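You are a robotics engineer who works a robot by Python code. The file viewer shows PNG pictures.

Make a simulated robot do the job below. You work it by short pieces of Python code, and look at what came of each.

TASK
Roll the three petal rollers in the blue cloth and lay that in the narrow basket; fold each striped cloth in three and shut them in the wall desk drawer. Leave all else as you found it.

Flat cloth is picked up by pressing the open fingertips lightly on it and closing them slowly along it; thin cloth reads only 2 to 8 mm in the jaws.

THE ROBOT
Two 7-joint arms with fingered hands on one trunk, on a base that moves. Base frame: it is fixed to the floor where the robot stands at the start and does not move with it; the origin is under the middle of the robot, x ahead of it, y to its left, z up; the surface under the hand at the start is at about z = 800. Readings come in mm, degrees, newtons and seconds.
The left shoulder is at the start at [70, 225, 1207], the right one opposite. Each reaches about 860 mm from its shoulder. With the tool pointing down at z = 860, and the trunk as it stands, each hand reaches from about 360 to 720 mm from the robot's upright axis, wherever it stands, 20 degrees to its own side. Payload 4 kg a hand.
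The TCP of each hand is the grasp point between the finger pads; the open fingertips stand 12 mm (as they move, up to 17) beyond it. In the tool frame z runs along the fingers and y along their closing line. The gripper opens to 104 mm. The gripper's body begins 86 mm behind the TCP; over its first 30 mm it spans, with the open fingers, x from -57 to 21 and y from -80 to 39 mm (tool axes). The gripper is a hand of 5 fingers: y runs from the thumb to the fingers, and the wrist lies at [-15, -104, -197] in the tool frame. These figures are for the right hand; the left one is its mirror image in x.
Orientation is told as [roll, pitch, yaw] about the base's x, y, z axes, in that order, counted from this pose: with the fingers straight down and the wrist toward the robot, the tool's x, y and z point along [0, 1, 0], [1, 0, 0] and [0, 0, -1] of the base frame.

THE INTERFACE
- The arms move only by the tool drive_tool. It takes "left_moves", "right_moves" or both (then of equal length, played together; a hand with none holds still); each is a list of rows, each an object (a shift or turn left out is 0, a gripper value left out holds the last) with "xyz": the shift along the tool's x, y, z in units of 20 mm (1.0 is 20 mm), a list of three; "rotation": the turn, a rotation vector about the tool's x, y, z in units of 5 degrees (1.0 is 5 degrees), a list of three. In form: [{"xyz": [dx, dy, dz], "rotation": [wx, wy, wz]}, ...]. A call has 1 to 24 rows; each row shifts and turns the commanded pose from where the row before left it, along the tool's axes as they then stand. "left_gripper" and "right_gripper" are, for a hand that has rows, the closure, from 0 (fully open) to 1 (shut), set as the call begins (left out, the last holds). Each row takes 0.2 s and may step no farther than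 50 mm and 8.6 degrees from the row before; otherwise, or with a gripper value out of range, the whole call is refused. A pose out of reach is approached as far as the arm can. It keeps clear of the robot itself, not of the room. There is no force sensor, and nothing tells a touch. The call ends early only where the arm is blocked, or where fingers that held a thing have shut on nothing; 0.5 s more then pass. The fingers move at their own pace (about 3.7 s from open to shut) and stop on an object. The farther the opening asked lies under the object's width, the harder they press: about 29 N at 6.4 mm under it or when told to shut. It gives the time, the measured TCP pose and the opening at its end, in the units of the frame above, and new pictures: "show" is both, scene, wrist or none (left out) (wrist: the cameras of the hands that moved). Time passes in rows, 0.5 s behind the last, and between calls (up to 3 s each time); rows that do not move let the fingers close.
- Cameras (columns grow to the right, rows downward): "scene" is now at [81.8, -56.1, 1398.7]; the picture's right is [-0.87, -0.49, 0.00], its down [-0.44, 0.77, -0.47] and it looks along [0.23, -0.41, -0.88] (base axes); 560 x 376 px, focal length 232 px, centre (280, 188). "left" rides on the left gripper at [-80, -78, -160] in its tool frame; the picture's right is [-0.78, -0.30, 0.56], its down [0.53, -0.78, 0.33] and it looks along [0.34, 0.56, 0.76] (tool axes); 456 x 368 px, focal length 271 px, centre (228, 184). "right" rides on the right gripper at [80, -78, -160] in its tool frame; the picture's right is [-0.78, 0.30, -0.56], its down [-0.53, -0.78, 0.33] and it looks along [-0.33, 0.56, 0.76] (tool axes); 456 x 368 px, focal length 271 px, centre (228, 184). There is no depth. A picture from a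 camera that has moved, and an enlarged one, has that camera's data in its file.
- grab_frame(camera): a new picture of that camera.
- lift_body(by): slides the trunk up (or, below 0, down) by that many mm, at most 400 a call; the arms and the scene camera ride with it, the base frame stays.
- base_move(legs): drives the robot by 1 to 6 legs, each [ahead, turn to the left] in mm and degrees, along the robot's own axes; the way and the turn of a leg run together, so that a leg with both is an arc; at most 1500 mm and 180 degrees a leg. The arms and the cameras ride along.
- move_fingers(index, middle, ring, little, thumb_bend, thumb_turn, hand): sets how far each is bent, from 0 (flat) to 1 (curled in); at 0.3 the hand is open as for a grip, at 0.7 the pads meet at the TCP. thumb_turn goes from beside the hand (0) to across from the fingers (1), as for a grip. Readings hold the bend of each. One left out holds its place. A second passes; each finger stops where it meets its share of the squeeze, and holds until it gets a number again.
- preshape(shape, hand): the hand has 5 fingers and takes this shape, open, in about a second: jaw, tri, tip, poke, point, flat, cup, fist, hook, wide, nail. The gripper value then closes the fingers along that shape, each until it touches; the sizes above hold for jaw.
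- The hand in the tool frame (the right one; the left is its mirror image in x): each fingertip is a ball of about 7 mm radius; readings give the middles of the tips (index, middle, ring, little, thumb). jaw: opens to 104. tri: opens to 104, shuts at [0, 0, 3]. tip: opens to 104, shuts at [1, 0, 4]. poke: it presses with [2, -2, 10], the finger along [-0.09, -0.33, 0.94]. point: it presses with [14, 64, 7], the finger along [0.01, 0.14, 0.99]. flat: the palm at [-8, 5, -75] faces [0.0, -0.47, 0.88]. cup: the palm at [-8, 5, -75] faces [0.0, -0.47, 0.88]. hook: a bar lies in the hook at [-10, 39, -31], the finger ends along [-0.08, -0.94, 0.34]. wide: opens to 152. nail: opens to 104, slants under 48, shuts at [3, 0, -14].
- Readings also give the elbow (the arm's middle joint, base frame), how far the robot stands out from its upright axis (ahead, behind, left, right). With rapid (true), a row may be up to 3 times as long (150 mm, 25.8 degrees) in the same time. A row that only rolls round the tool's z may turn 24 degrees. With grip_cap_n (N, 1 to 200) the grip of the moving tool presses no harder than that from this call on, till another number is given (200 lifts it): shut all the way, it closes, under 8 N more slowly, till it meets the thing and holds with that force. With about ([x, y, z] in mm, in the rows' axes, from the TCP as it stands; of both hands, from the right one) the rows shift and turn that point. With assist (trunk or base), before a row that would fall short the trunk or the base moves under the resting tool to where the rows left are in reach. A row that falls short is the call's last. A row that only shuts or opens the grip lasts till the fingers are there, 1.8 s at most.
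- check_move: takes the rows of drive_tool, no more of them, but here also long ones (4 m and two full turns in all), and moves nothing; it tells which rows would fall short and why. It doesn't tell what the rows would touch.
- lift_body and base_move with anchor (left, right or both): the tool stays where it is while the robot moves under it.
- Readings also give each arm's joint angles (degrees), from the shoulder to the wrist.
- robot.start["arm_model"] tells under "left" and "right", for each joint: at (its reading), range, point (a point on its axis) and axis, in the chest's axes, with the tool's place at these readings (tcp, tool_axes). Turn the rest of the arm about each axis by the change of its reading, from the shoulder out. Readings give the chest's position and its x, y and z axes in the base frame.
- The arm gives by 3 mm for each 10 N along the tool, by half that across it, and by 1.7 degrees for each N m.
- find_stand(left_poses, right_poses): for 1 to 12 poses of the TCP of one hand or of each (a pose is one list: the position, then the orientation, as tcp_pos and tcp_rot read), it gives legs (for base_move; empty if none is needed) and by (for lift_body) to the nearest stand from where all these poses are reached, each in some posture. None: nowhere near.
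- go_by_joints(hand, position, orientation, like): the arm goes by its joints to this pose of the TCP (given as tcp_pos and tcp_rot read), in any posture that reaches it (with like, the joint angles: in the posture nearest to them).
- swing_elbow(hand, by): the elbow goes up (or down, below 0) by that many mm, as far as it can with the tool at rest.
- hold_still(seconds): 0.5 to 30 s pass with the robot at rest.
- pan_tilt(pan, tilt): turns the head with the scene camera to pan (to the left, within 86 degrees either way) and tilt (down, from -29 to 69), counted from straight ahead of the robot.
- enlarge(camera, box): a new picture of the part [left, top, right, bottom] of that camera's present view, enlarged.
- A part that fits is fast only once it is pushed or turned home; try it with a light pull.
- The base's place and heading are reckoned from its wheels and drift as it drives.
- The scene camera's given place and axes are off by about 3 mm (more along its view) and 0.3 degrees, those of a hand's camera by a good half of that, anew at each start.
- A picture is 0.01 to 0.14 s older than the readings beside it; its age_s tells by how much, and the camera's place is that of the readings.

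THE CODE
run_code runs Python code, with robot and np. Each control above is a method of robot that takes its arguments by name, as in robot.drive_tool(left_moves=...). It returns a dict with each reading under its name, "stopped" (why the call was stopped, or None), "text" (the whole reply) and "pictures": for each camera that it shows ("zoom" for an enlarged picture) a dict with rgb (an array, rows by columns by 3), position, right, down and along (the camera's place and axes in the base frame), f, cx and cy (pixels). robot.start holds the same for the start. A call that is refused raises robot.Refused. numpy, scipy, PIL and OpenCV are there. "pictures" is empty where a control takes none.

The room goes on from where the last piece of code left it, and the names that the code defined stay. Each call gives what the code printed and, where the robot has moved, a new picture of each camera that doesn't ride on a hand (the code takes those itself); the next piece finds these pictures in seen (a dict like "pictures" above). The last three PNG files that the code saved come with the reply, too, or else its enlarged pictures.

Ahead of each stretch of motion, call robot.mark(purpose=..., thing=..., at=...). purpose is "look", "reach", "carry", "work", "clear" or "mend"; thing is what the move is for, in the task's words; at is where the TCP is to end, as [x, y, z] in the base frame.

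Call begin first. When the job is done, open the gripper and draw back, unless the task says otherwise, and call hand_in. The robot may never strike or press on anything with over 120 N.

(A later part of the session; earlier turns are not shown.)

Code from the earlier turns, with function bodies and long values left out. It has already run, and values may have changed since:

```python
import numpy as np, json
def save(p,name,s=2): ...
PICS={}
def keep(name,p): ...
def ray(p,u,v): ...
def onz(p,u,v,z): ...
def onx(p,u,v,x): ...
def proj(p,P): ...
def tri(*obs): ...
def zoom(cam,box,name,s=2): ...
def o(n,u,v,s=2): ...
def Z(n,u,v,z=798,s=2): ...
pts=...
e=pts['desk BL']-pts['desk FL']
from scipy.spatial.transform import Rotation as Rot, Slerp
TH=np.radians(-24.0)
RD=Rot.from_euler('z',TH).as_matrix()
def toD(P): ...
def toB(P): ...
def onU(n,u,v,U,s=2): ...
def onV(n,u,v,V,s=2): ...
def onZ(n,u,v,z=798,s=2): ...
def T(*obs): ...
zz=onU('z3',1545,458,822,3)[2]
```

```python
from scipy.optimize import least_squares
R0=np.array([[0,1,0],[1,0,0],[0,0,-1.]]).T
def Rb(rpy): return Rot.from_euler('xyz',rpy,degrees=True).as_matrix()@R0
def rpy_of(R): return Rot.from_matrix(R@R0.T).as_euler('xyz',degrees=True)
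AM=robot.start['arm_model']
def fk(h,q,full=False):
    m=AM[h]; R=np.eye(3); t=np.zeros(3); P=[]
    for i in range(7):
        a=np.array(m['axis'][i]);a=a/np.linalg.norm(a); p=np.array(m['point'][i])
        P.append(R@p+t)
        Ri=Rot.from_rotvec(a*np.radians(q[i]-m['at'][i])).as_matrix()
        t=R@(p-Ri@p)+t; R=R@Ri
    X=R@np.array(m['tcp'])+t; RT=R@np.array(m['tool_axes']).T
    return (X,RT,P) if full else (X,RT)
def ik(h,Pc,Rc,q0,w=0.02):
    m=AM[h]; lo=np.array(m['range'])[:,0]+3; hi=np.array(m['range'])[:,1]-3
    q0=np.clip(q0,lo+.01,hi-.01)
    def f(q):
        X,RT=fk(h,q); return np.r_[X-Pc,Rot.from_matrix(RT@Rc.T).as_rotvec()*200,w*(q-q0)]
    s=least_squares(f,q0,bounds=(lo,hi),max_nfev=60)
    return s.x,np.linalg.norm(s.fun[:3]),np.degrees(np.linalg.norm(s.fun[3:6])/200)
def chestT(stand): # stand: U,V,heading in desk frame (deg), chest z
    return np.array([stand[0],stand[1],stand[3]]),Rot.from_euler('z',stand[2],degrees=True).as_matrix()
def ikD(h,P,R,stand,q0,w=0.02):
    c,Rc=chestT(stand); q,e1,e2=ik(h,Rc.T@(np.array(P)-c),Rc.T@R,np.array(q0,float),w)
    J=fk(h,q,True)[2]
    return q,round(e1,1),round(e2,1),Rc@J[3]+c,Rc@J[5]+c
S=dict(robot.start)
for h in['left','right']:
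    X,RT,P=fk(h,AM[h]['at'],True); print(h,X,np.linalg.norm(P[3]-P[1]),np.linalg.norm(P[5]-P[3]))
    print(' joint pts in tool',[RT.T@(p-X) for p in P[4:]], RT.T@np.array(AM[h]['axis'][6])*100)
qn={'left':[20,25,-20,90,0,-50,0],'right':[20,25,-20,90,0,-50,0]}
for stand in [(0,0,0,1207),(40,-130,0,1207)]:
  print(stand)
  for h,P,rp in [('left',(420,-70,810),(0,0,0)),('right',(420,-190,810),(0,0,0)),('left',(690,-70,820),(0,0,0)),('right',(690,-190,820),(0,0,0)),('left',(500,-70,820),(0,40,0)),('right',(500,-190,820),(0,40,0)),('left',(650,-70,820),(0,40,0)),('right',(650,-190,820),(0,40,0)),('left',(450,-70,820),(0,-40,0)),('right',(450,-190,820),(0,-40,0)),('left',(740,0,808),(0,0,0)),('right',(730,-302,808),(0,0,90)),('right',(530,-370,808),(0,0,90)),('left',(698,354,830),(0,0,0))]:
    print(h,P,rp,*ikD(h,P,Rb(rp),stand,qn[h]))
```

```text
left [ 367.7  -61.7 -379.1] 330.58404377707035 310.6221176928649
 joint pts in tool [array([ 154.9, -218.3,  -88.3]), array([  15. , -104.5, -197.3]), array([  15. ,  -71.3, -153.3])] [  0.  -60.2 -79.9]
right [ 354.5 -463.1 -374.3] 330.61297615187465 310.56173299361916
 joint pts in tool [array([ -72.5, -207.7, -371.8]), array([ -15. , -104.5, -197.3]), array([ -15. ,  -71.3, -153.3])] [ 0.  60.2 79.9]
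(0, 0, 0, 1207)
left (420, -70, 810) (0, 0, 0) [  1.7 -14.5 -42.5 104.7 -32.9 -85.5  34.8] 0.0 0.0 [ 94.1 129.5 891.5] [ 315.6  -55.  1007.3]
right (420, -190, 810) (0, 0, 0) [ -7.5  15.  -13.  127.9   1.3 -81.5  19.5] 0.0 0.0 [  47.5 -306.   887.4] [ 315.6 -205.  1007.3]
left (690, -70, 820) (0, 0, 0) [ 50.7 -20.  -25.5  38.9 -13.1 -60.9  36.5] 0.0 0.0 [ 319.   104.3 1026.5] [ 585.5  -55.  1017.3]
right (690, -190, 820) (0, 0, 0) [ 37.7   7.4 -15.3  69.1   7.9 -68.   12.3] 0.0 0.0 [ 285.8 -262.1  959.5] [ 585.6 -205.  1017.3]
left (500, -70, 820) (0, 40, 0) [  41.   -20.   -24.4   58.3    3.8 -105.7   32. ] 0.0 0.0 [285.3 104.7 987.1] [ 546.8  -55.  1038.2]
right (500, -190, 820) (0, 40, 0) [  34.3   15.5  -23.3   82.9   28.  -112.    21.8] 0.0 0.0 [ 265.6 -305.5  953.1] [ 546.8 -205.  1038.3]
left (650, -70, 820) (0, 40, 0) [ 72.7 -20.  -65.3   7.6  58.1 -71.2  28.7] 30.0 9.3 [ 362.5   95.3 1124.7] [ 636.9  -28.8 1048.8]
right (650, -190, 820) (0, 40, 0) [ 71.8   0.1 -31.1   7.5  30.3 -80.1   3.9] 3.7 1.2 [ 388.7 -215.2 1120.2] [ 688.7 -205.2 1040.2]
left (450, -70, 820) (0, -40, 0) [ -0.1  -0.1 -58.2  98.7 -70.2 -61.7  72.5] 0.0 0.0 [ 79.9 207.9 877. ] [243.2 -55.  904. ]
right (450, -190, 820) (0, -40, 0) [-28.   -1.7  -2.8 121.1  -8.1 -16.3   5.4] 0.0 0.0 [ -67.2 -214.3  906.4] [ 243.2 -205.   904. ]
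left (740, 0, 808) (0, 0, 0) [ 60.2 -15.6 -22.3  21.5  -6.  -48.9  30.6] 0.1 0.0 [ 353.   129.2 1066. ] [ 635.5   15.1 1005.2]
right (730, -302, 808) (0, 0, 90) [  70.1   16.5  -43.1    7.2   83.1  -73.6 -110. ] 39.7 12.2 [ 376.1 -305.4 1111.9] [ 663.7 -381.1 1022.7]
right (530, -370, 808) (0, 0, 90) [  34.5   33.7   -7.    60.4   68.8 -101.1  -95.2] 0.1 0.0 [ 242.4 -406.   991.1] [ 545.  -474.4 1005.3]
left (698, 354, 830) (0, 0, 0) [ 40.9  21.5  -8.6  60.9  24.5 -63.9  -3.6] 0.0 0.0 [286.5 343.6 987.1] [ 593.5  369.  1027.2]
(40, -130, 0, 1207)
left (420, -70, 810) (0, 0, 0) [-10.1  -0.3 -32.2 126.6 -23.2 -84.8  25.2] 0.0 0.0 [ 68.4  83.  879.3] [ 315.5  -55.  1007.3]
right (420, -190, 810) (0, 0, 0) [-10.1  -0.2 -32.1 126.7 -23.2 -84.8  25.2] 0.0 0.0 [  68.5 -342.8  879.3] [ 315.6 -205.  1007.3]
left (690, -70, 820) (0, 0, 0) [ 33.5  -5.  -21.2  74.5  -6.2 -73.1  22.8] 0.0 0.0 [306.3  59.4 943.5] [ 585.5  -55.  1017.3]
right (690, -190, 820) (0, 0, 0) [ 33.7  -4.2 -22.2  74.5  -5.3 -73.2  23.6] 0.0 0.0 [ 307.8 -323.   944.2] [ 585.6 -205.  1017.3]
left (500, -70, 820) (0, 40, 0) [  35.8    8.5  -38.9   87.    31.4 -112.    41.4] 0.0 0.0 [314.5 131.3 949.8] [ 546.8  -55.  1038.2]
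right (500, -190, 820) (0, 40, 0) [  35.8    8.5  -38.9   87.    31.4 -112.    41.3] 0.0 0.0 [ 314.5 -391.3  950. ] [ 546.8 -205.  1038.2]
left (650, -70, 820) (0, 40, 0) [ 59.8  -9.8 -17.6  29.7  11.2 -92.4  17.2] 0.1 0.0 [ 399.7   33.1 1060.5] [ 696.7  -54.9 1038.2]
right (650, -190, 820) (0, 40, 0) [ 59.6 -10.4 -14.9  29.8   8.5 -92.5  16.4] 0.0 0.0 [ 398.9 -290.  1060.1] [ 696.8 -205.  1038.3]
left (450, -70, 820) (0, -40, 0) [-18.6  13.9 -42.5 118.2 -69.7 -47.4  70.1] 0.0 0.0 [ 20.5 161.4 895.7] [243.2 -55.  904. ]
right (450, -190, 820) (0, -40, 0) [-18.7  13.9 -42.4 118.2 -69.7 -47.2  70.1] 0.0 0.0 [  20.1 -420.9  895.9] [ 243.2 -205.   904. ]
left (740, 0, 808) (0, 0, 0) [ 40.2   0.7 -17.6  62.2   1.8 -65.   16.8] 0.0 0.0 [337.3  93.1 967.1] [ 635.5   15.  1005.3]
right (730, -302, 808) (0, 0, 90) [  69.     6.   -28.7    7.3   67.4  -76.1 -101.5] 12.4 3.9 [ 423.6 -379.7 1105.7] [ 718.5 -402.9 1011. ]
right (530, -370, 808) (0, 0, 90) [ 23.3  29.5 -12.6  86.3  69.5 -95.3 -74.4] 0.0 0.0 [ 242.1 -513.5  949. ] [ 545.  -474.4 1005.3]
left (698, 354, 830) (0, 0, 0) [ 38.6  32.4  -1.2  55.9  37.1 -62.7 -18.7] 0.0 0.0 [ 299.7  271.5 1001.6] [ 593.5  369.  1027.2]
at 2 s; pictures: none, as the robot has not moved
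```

```python
from scipy.interpolate import PchipInterpolator, CubicSpline
CMD={}
def upd(r):
    for k,v in r.items():
        if k not in('pictures',): S[k]=v
    return r
def meas(h): return toD(S[h+'_tcp_pos']), RD.T@Rb(S[h+'_tcp_rot'])
def sync(*hs):
    for h in (hs or ('left','right')): CMD[h]=meas(h)
def st(*hs):
    for h in (hs or ('left','right')):
        P,R=meas(h); print(h,'P',P,'rpy',rpy_of(R),'err',P-CMD[h][0],'w',S[h+'_width'],'q',np.round(S[h+'_joint angles']),'elb',toD(S[h+'_elbow']))
    print('t',S['clock'],'stopped',S['stopped'],'chest',toD(S['chest position']))
def RR(r): 
    r=np.array(r,float); return r if r.shape==(3,3) else Rb(r)
def path(h,wps,m=200):
    # dense smooth path through waypoints (P,R) in desk frame; returns arrays and cumulative 'cost'
    Ps=[CMD[h][0]]+[np.array(w[0],float) for w in wps]; Rs=[CMD[h][1]]
    for w in wps: Rs.append(Rs[-1] if len(w)<2 or w[1] is None else RR(w[1]))
    d=[max(np.linalg.norm(Ps[i+1]-Ps[i]),np.degrees(Rot.from_matrix(Rs[i].T@Rs[i+1]).magnitude())*3,1e-3) for i in range(len(wps))]
    s=np.r_[0,np.cumsum(d)]
    return s,np.array(Ps),Rot.from_matrix(np.array(Rs))
def ease(n,a=0.25):
    t=(np.arange(n)+.5)/n; v=np.minimum(1,np.minimum(t,1-t)/a+0.15); c=np.cumsum(v); return c/c[-1]
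def plan(W,v=30,n=None,wdeg=7.0,lin=False):
    info={h:path(h,w) for h,w in W.items()}
    hs=list(W)
    if len(hs)==2 and len(W[hs[0]])==len(W[hs[1]]):
        d=np.maximum(np.diff(info[hs[0]][0]),np.diff(info[hs[1]][0])); s=np.r_[0,np.cumsum(d)]
        info={h:(s,)+info[h][1:] for h in hs}
    k=n or 1
    while True:
        out={};ok=True
        for h,(s,Ps,Rs) in info.items():
            u=np.clip(ease(k)*s[-1],0,s[-1])
            P=np.array([np.interp(u,s,Ps[:,i]) for i in range(3)]).T if lin or len(s)==2 else PchipInterpolator(s,Ps)(u)
            R=Slerp(s,Rs)(u).as_matrix(); out[h]=list(zip(P,R))
            pp,pr=CMD[h]
            for p,r in out[h]:
                if np.linalg.norm(p-pp)>(48 if n else v) or np.degrees(Rot.from_matrix(pr.T@r).magnitude())>(8.4 if n else wdeg): ok=False
                pp,pr=p,r
        if ok: return out
        k+=1
def rows_of(start,poses):
    pp,pr=start; rows=[]
    for p,r in poses:
        rows.append({'xyz':[float(x) for x in pr.T@(p-pp)/20],'rotation':[float(x) for x in np.degrees(Rot.from_matrix(pr.T@r).as_rotvec())/5]}); pp,pr=p,r
    return rows
def play(out,gl=None,gr=None,cap=None,show=None,**kw):
    n=len(next(iter(out.values()))); nch=int(np.ceil(n/24)); size=int(np.ceil(n/nch))
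    for i in range(0,n,size):
        a={}
        for h in out: a[h+'_moves']=rows_of(CMD[h],out[h][i:i+size])
        if i==0:
            if gl is not None: a['left_gripper']=float(gl)
            if gr is not None: a['right_gripper']=float(gr)
            if cap is not None: a['grip_cap_n']=cap
        if show and i+size>=n: a['show']=show
        r=upd(robot.drive_tool(**a,**kw))
        for h in out: CMD[h]=out[h][i:i+size][-1]
        if r['stopped']:
            print('STOPPED',r['stopped']); print(r['text'][:600]); sync(*out); break
    return r
def chk(out):
    n=len(next(iter(out.values()))); idx=sorted(set(np.linspace(0,n-1,min(n,24)).round().astype(int)))
    r=robot.check_move(**{h+'_moves':rows_of(CMD[h],[out[h][i] for i in idx]) for h in out}); return r
def mv(L=None,R=None,gl=None,gr=None,v=30,n=None,cap=None,wait=0,show=None,lin=False,wdeg=7.0,**kw):
    W={}
    if L is not None: W['left']=L
    if R is not None: W['right']=R
    out=plan(W,v,n,wdeg,lin)
    for h in out: out[h]=out[h]+[out[h][-1]]*wait
    return play(out,gl,gr,cap,show,**kw)
def G(w): return float(np.clip(1-w/104.,0,1))
def mark(p,t,at): robot.mark(purpose=p,thing=t,at=[float(x) for x in toB(at)])
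def snap(cam,name,s=2):
    p=robot.grab_frame(camera=cam)['pictures'][cam]; keep(name,p); save(p,name+'.png',s); return p
upd(robot.grab_frame(camera='scene')); sync(); st()
out=plan({'left':[(toD([380,0,890]),RD.T@Rb([0,0,0])),(toD([430,240,930]),RD.T@Rb([0,-15,0]))]})
print(len(out['left']),chk(out)['text'])
q=ik('right',np.array([400,-320,930-1207.]),Rb([0,0,45]),np.array(qn['right'],float)); print(q)
```

```text
left P [361.4  92.8 827.4] rpy [ 0.  0. 24.] err [0. 0. 0.] w 103.7 q [  1.  -7. -52. 114. -32. -95.  42.] elb [ 14.3 189.2 882. ]
right P [ 512.6 -279.3  832. ] rpy [ 0.1  0.1 24. ] err [0. 0. 0.] w 103.7 q [ -6. 107. -48. 119. -10. -17. 112.] elb [ 306.6 -460.1 1289. ]
t 0.0 stopped None chest [   0.3   -0.3 1206.7]
15 left hand would fall short: row 12 (row 12: joint 4 at its end (1 is at the shoulder); short by 30.0 mm and 2.0 degrees; another posture of the arm reaches the last pose; with assist the robot looks for a place from which the rows are in reach)
left fingertips at the last pose, as now bent (base frame): [[487.0, 234.0, 942.0], [488.0, 251.0, 942.0], [488.0, 268.0, 946.0], [480.0, 283.0, 963.0], [373.0, 240.0, 913.0]]
(array([ -3.5,  42.8,  18.1, 125. ,  70.4, -90.2, -25.6]), np.float64(0.01145405519920833), np.float64(0.0030187688320304704))
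at 2 s; pictures: scene
```

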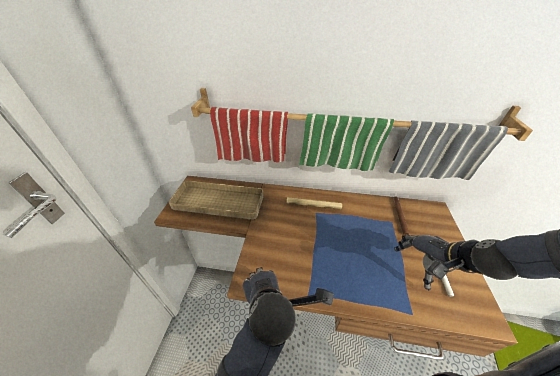

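```python
out=plan({'left':[(toD([400,0,875]),RD.T@Rb([0,0,0])),(toD([500,220,900]),RD.T@Rb([0,-15,0]))]},v=35)
c=chk(out); print(c['text'])
q=ik('right',np.array([430,-330,900-1207.]),Rb([0,0,60]),np.array(qn['right'],float)); print(q)
if 'would fall short' not in c['text']:
    robot.mark(purpose='reach',thing='petal rollers (hands up over the desk)',at=[500,220,900])
    play(out)
    robot.mark(purpose='reach',thing='petal rollers (hands up over the desk)',at=[430,-330,900])
    upd(robot.go_by_joints(hand='right',position=[430,-330,900],orientation=[0,0,60],like=[float(x) for x in q[0]]))
    sync('right'); st(); print(S['stands out'])
```

```text
every row is in reach
left fingertips at the last pose, as now bent (base frame): [[556.0, 214.0, 912.0], [558.0, 231.0, 911.0], [558.0, 248.0, 916.0], [550.0, 263.0, 933.0], [443.0, 220.0, 883.0]]
(array([  4.3,  44. ,   9.7, 111.1,  76.1, -90.6, -44.6]), np.float64(0.011314516363601356), np.float64(0.0048340459951876705))
left P [366.9 404.5 900.2] rpy [ -0.1 -14.9  24. ] err [-0.4  0.2  0.2] w 103.7 q [  6.  31. -16. 129.   8. -76.  32.] elb [-50.9 402.  923. ]
right P [ 527.  -126.6  899.7] rpy [-0.1  0.  83.8] err [0. 0. 0.] w 103.7 q [  4.  45.   9. 111.  77. -89. -44.] elb [ 283.8 -379.4  978. ]
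t 8.0 stopped None chest [   0.2   -0.1 1206. ]
[570.0, 270.0, 460.0, 530.0]
at 8 s; pictures: scene
```

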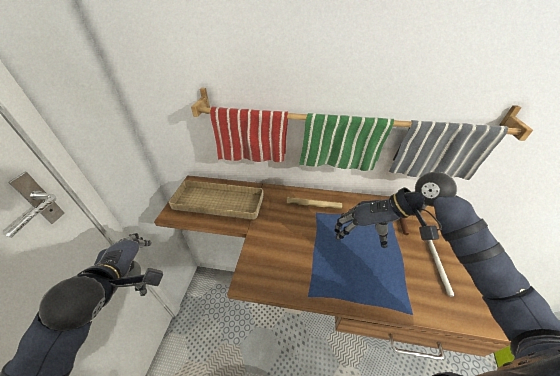

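```python
for z in (0,300,600,750):
    print(z,'tray',[onZ('s0',u,v,z,3) for u,v in [(1343,560),(1440,472),(1600,510),(1680,600),(1680,740)]],'\n   pot',[onZ('s0',u,v,z,3) for u,v in [(1490,420),(1560,340),(1680,440)]],'\n   crate',[onZ('s0',u,v,z,3) for u,v in [(1295,580),(1405,445)]],'paper',[onZ('s0',u,v,z,3) for u,v in [(1400,205),(1520,285),(1360,405)]])
snap('scene','s2',3)
zoom('scene',[400,190,500,310],'z4')
snap('left','l1');
```

```text
0 tray [array([   19.9, -1382.9,     0. ]), array([   26.8, -1783.6,     0. ]), array([ -259.7, -1988.1,     0. ]), array([ -482.4, -1895.4,     0. ]), array([ -627.8, -1572.8,     0. ])] 
   pot [array([   42.4, -2033.5,     0. ]), array([   80.4, -2449. ,     0. ]), array([ -274.7, -2356.4,     0. ])] 
   crate [array([   53. , -1252.3,    -0. ]), array([  124.9, -1788.3,     0. ])] paper [array([  673.2, -2609.4,     0. ]), array([  260.4, -2567.6,     0. ]), array([  268.1, -1809.9,     0. ])]
300 tray [array([   36.6, -1090.1,   300. ]), array([   41.9, -1404.9,   300. ]), array([ -183.1, -1565.5,   300. ]), array([ -358. , -1492.7,   300. ]), array([ -472.2, -1239.3,   300. ])] 
   pot [array([   54.2, -1601.2,   300. ]), array([   84.1, -1927.5,   300. ]), array([ -194.8, -1854.9,   300. ])] 
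   crate [array([  62.5, -987.6,  300. ]), array([  119. , -1408.6,   300. ])] paper [array([  549.7, -2053.6,   300. ]), array([  225.5, -2020.7,   300. ]), array([  231.6, -1425.6,   300. ])]
600 tray [array([  53.2, -797.4,  600. ]), array([   57.1, -1026.2,   600. ]), array([ -106.5, -1143. ,   600. ]), array([ -233.6, -1090. ,   600. ]), array([-316.7, -905.8,  600. ])] 
   pot [array([   66. , -1168.9,   600. ]), array([   87.8, -1406.1,   600. ]), array([ -115. , -1353.3,   600. ])] 
   crate [array([  72.1, -722.8,  600. ]), array([  113.2, -1028.9,   600. ])] paper [array([  426.2, -1497.7,   600. ]), array([  190.6, -1473.9,   600. ]), array([  195. , -1041.2,   600. ])]
750 tray [array([  61.5, -651. ,  750. ]), array([  64.7, -836.8,  750. ]), array([ -68.2, -931.7,  750. ]), array([-171.4, -888.7,  750. ]), array([-238.9, -739.1,  750. ])] 
   pot [array([  71.9, -952.7,  750. ]), array([   89.6, -1145.4,   750. ]), array([  -75.1, -1102.5,   750. ])] 
   crate [array([  76.9, -590.5,  750. ]), array([ 110.2, -839. ,  750. ])] paper [array([  364.5, -1219.8,   750. ]), array([  173.1, -1200.5,   750. ]), array([ 176.7, -849.1,  750. ])]
at 8 s; pictures: s2.png, z4.png, l1.png
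```

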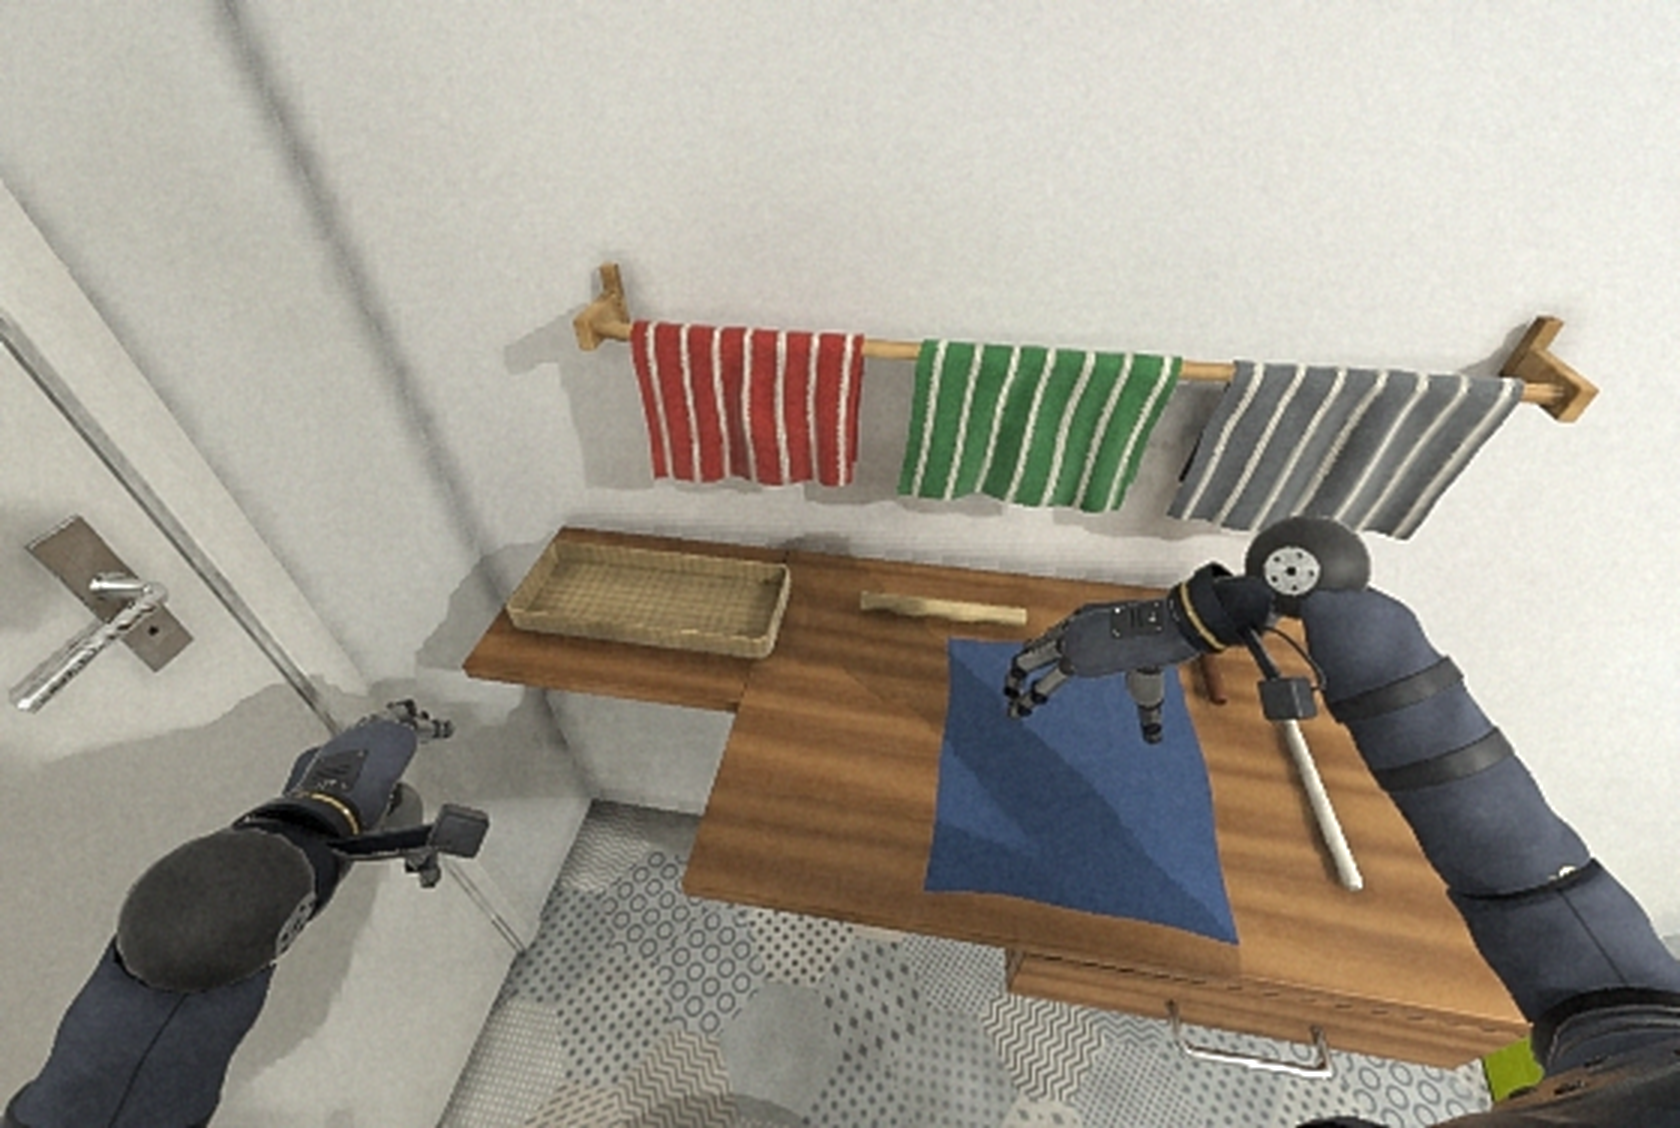

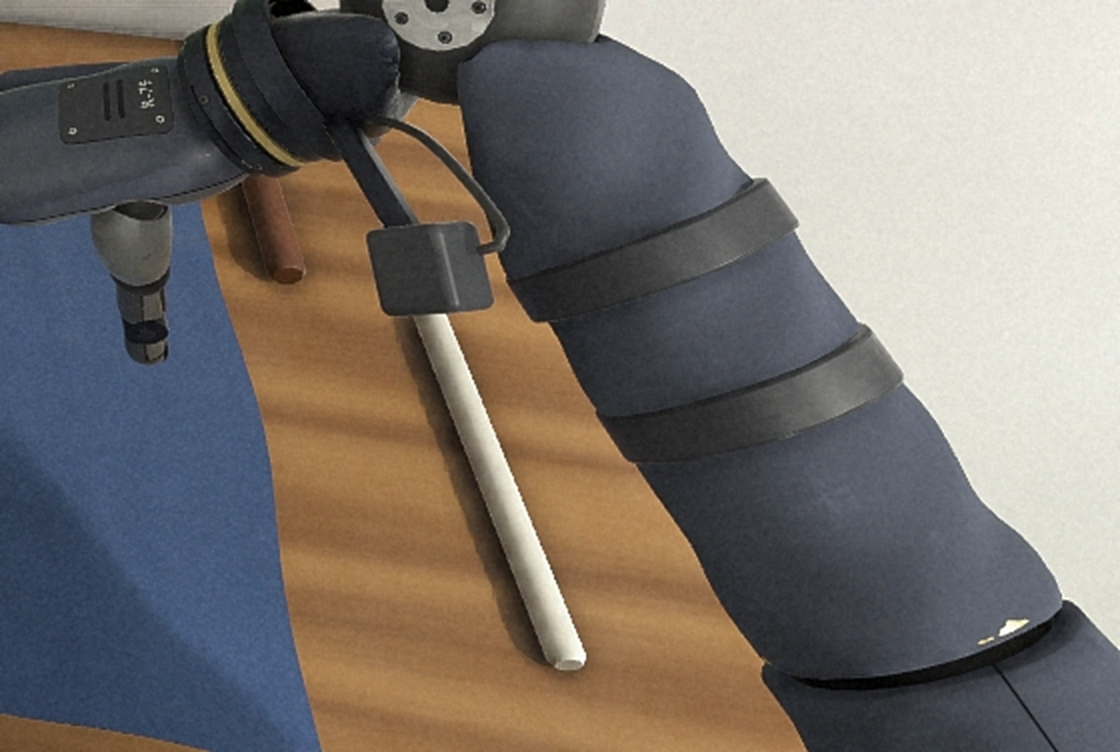

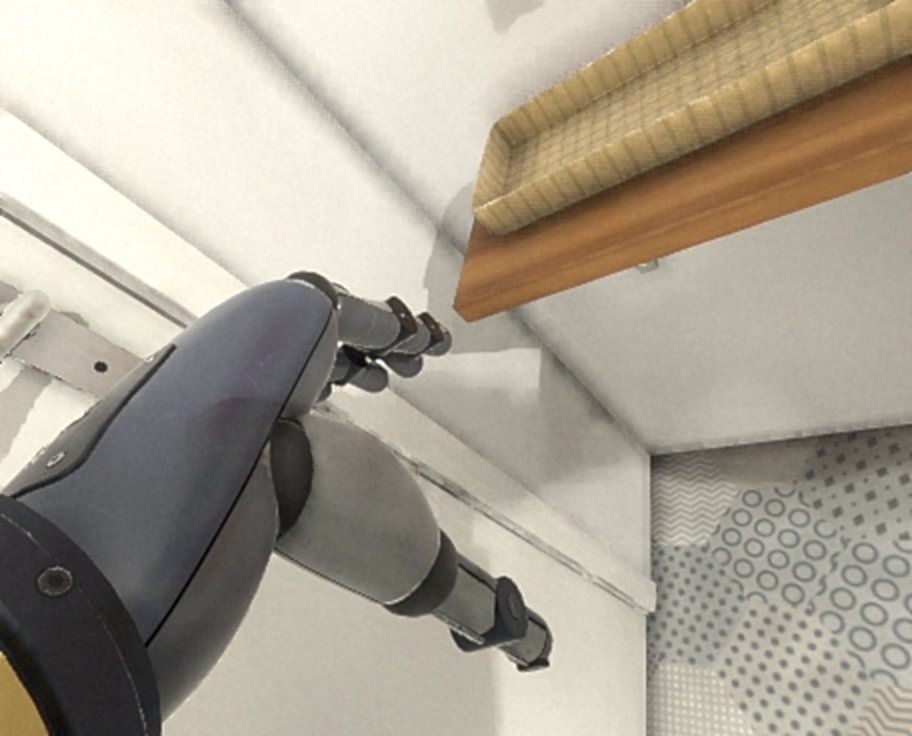

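```python
print(onZ('s2',590,800,0,3),onZ('s2',520,950,0,3),onZ('s2',440,1125,0,3))
def rob():
    x,y,h=S['robot x, y, heading']; p=toD([x,y,0]); return p[0],p[1],h-np.degrees(TH)
u,v,h=rob(); print(u,v,h)
du,dv=45-u,-130-v; a=np.degrees(np.arctan2(dv,du)); d=np.hypot(du,dv)
mark('reach','petal rollers and blue cloth (square up to the desk)',[545,90,900])
r=upd(robot.base_move(legs=[[0,float(a-h)],[float(d),0],[0,float(-a)]])); sync(); st(); print(rob(),S['stands out'])
```

```text
[830.2 704.1   0. ] [518.4 706.4   0. ] [254.4 705.7   0. ]
-0.15075305294768077 -2.3658557684328425 23.900000000000002
left P [547.5  91.8 900.6] rpy [ -0.1 -14.9   0.2] err [0. 0. 0.] w 103.7 q [  6.  31. -16. 129.   8. -76.  32.] elb [164.2 258.1 923. ]
right P [ 479.9 -459.1  899.4] rpy [-0.2 -0.1 60.5] err [0. 0. 0.] w 103.7 q [  4.  45.   9. 111.  77. -89. -44.] elb [ 155.2 -592.   978. ]
t 16.4 stopped None chest [  48.5 -131.  1206. ]
(np.float64(46.16135924329581), np.float64(-129.74119975093262), np.float64(0.20000000000000284)) [570.0, 270.0, 460.0, 540.0]
at 16 s; pictures: scene
```

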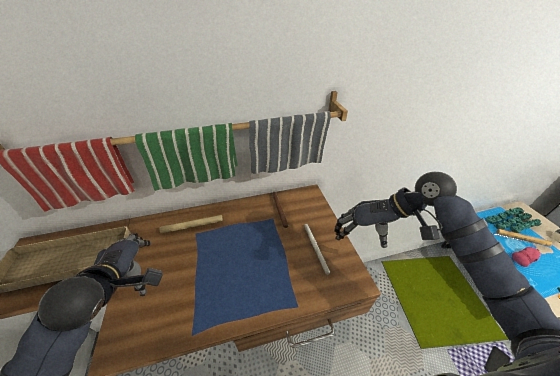

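```python
zoom('scene',[440,180,560,300],'z5')
mark('look','petal rollers and blue cloth',CMD['left'][0])
r=upd(robot.pan_tilt(pan=0,tilt=48)); keep('s3',r['pictures']['scene']); save(PICS['s3'],'s3.png',3)
print(toD(PICS['s3']['position']))
zoom('scene',[190,150,410,310],'z6',3)
```

```text
[ 177.2 -130.3 1415.7]
at 18 s; pictures: scene, z5.png, s3.png, z6.png
```

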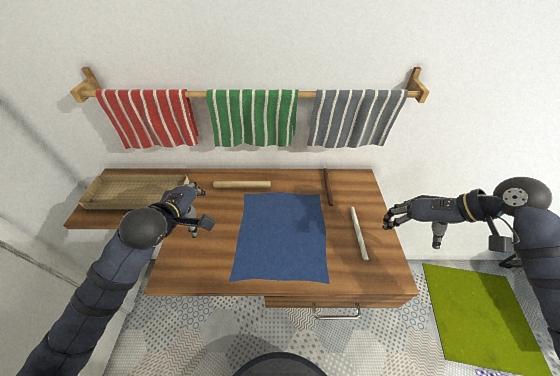

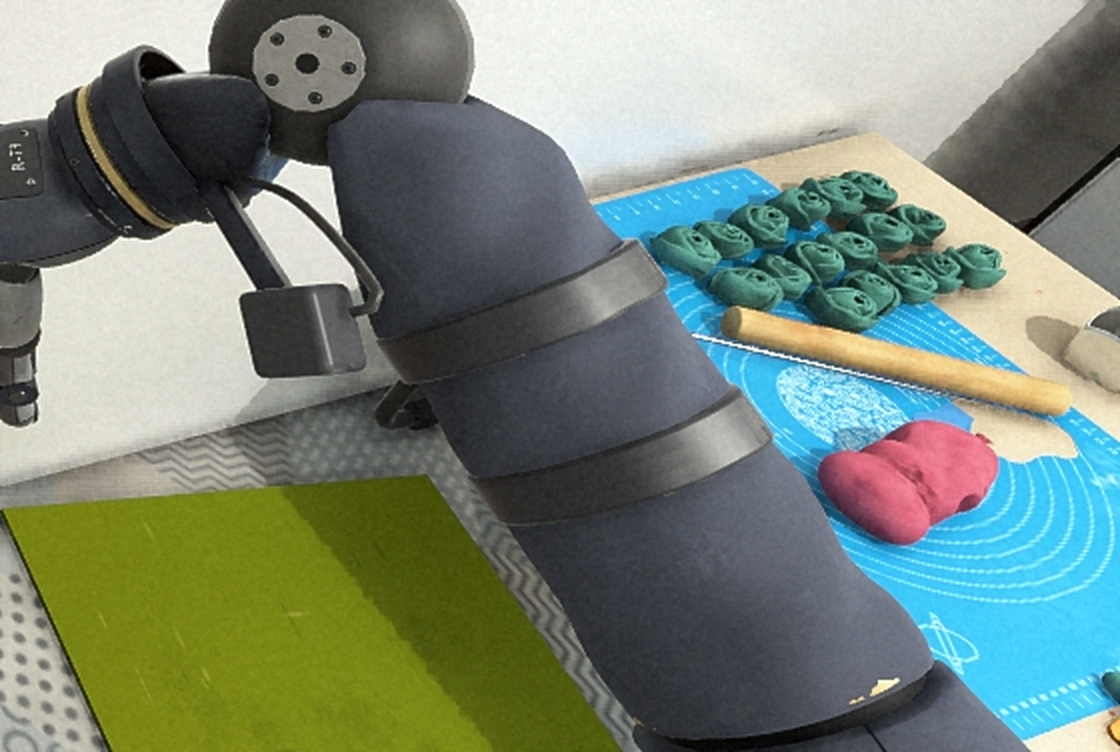

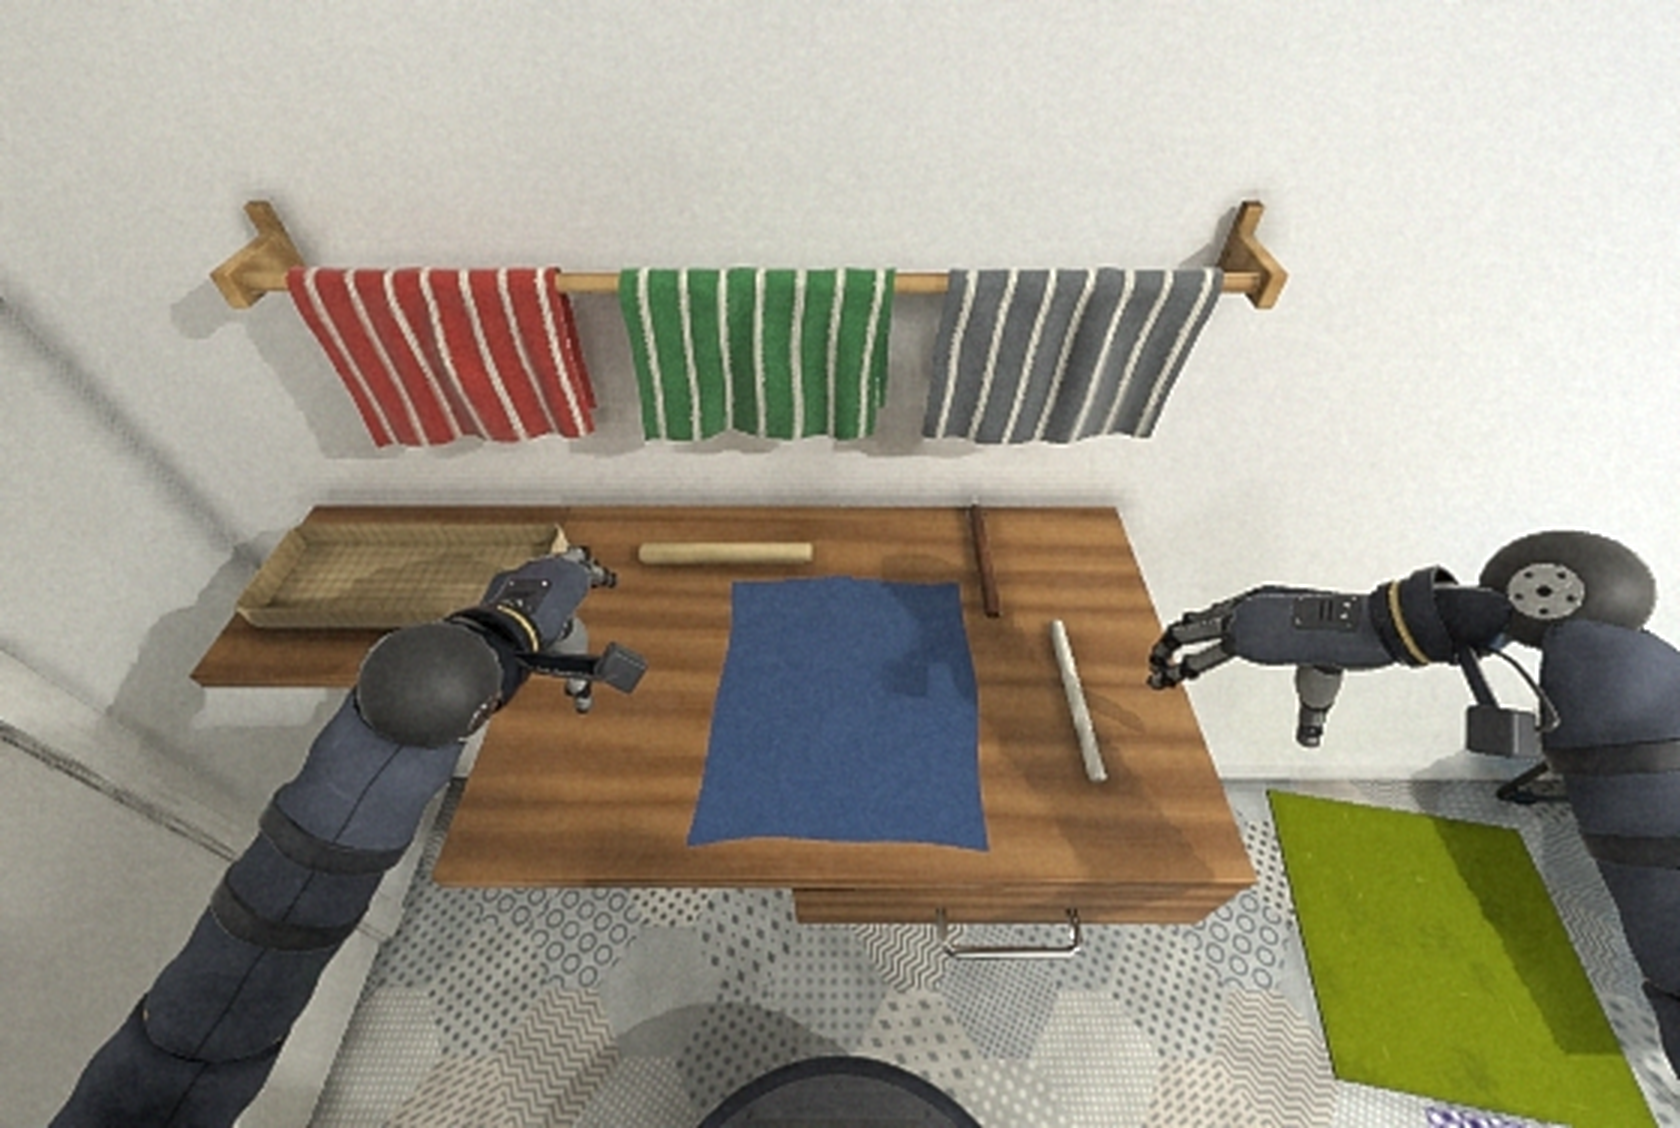

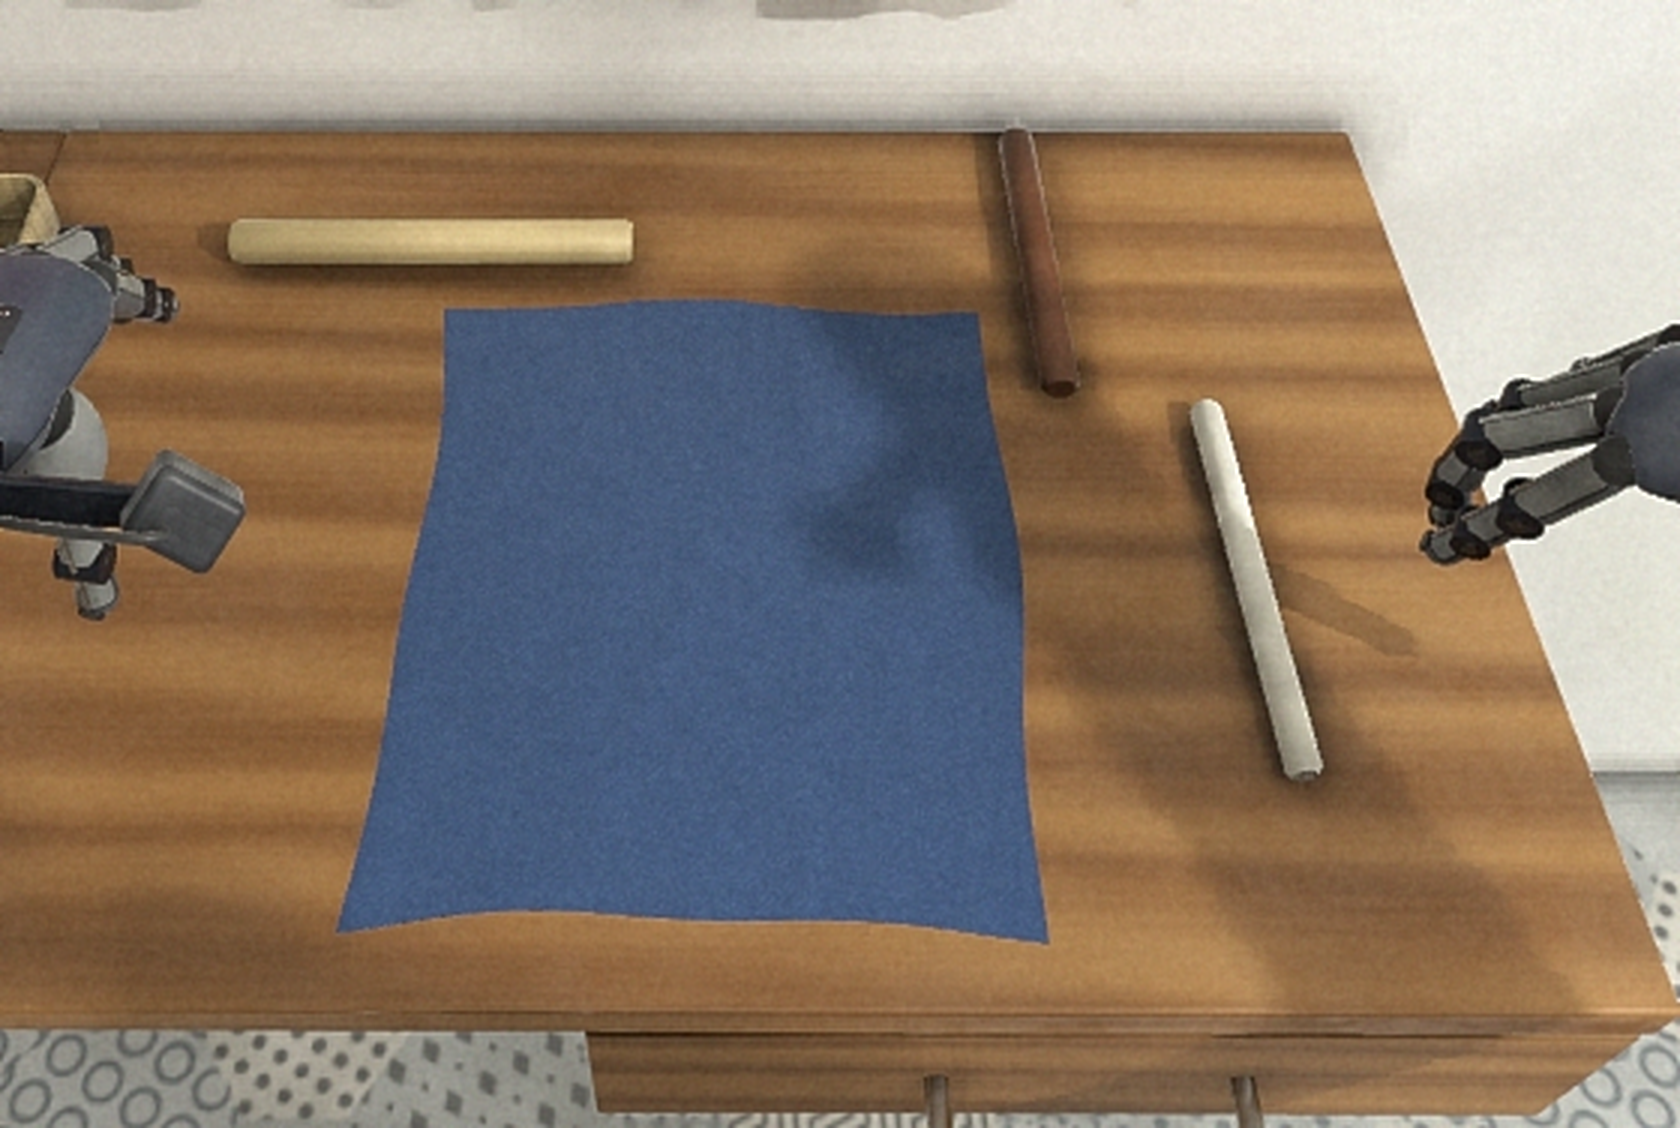

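```python
for k,(u,v) in {'BR':(1347,132),'BL':(66,132),'front1':(0,1012),'front2':(1670,1014),'bNL':(337,933),'bNR':(1049,943),'bFL':(444,310),'bFR':(978,313),'near a':(520,911),'near b':(700,919),'near c':(880,921),'far mid':(700,300),'L mid':(405,600),'R mid':(1022,570)}.items(): print(k,onZ('z6',u,v,800,3))
print('yellow',onZ('z6',231,241,811,3),onZ('z6',632,241,811,3), 'dia',45/3/PICS['z6']['f']*np.linalg.norm(toB(onZ('z6',430,241,811,3))-PICS['z6']['position']))
print('brown',onZ('z6',1016,136,809,3),onZ('z6',1060,385,809,3),'dia',np.linalg.norm(onZ('z6',1022,270,809,3)-onZ('z6',1058,270,809,3)))
print('white',onZ('z6',1206,410,808,3),onZ('z6',1303,772,808,3),'dia',np.linalg.norm(onZ('z6',1237,590,808,3)-onZ('z6',1273,590,808,3)))
snap('left','l2');snap('right','r2');
```

```text
BR [ 830.9 -482.1  800. ]
BL [828.9 217.3 800. ]
front1 [370.5 121.2 800. ]
front2 [ 371.6 -477.9  800. ]
bNL [398.7   4.5 800. ]
bNR [ 395.9 -258.7  800. ]
bFL [701.8  -2.7 800. ]
bFR [ 700.6 -266.3  800. ]
near a [407.  -62.7 800. ]
near b [ 404.3 -130.   800. ]
near c [ 403.7 -196.9  800. ]
far mid [ 708.7 -129.2  800. ]
L mid [539.   -3.5 800. ]
R mid [ 554.5 -269.2  800. ]
yellow [737.8 107.2 811. ] [738.4 -94.8 811. ] dia 22.97377128505623
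brown [ 817.7 -298.5  809. ] [ 648.9 -297.8  809. ] dia 17.90446866808129
white [ 635.3 -363.5  808. ] [ 458.9 -365.4  808. ] dia 15.259246338630778
at 18 s; pictures: l2.png, r2.png
```

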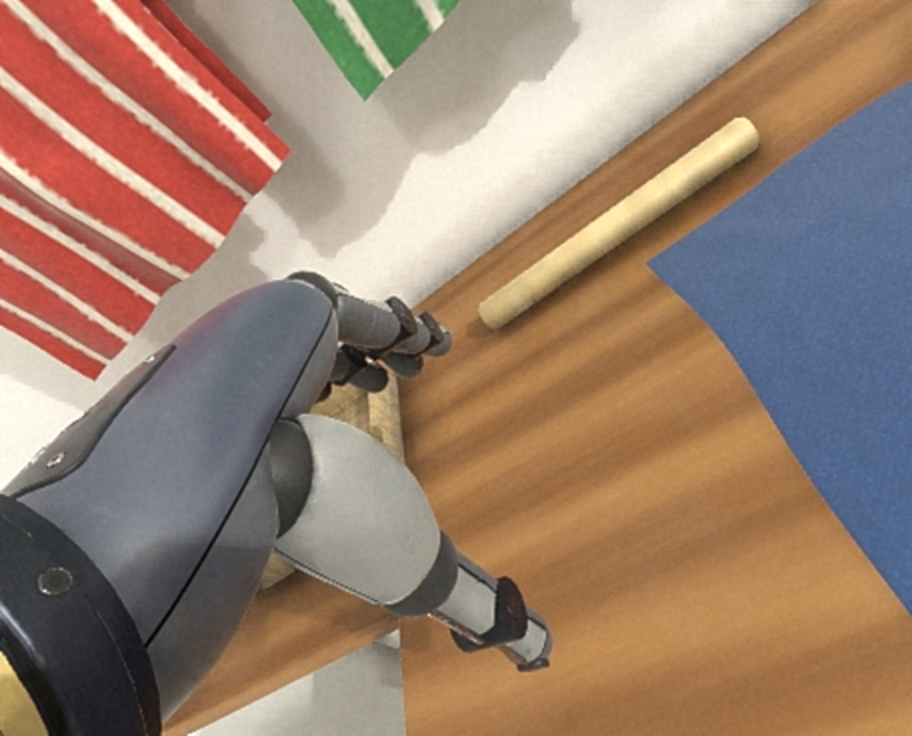

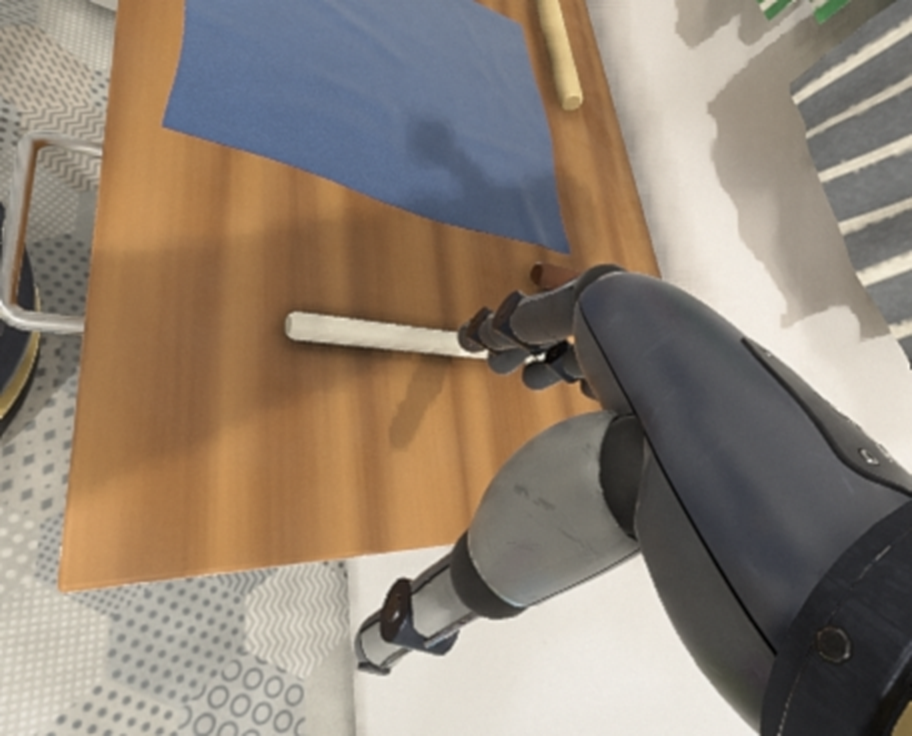

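```python
print('bFL',T(o('z6',444,310,3),o('l2',647,263)))
print('bNR',T(o('z6',1049,943,3),o('r2',163,126)))
print('bFR',T(o('z6',978,313,3),o('r2',571,254)))
print('yelR',T(o('z6',632,241,3),o('l2',748,132),o('r2',571,102)))
print('yelL',T(o('z6',231,241,3),o('l2',487,316)))
print('white near',T(o('z6',1303,772,3),o('r2',289,325)))
print('brown near',T(o('z6',1060,385,3),o('r2',537,275)))
print('desk FR',T(o('s3',1254,880,3),o('r2',61,588)))
zoom('scene',[60,60,220,165],'z7',2)
zoom('scene',[195,70,315,160],'z8',2)
zoom('scene',[295,55,440,160],'z9',2)
```

```text
bFL (array([702.3,  -2.7, 799.2]), [0.1, 0.2])
bNR (array([ 396.1, -258.7,  799.9]), [0.2, 0.2])
bFR (array([ 699.1, -265.9,  801.4]), [0.2, 0.1])
yelR (array([739.5, -92.8, 808.9]), [1.3, 1.4, 0.5])
yelL (array([736.6, 105.2, 811.8]), [1.1, 1.0])
white near (array([ 458.8, -366.2,  805.8]), [0.9, 1.0])
brown near (array([ 649.9, -298.1,  805.9]), [0.8, 0.7])
desk FR (array([ 373. , -481.3,  796.8]), [0.4, 1.5])
at 18 s; pictures: z7.png, z8.png, z9.png
```

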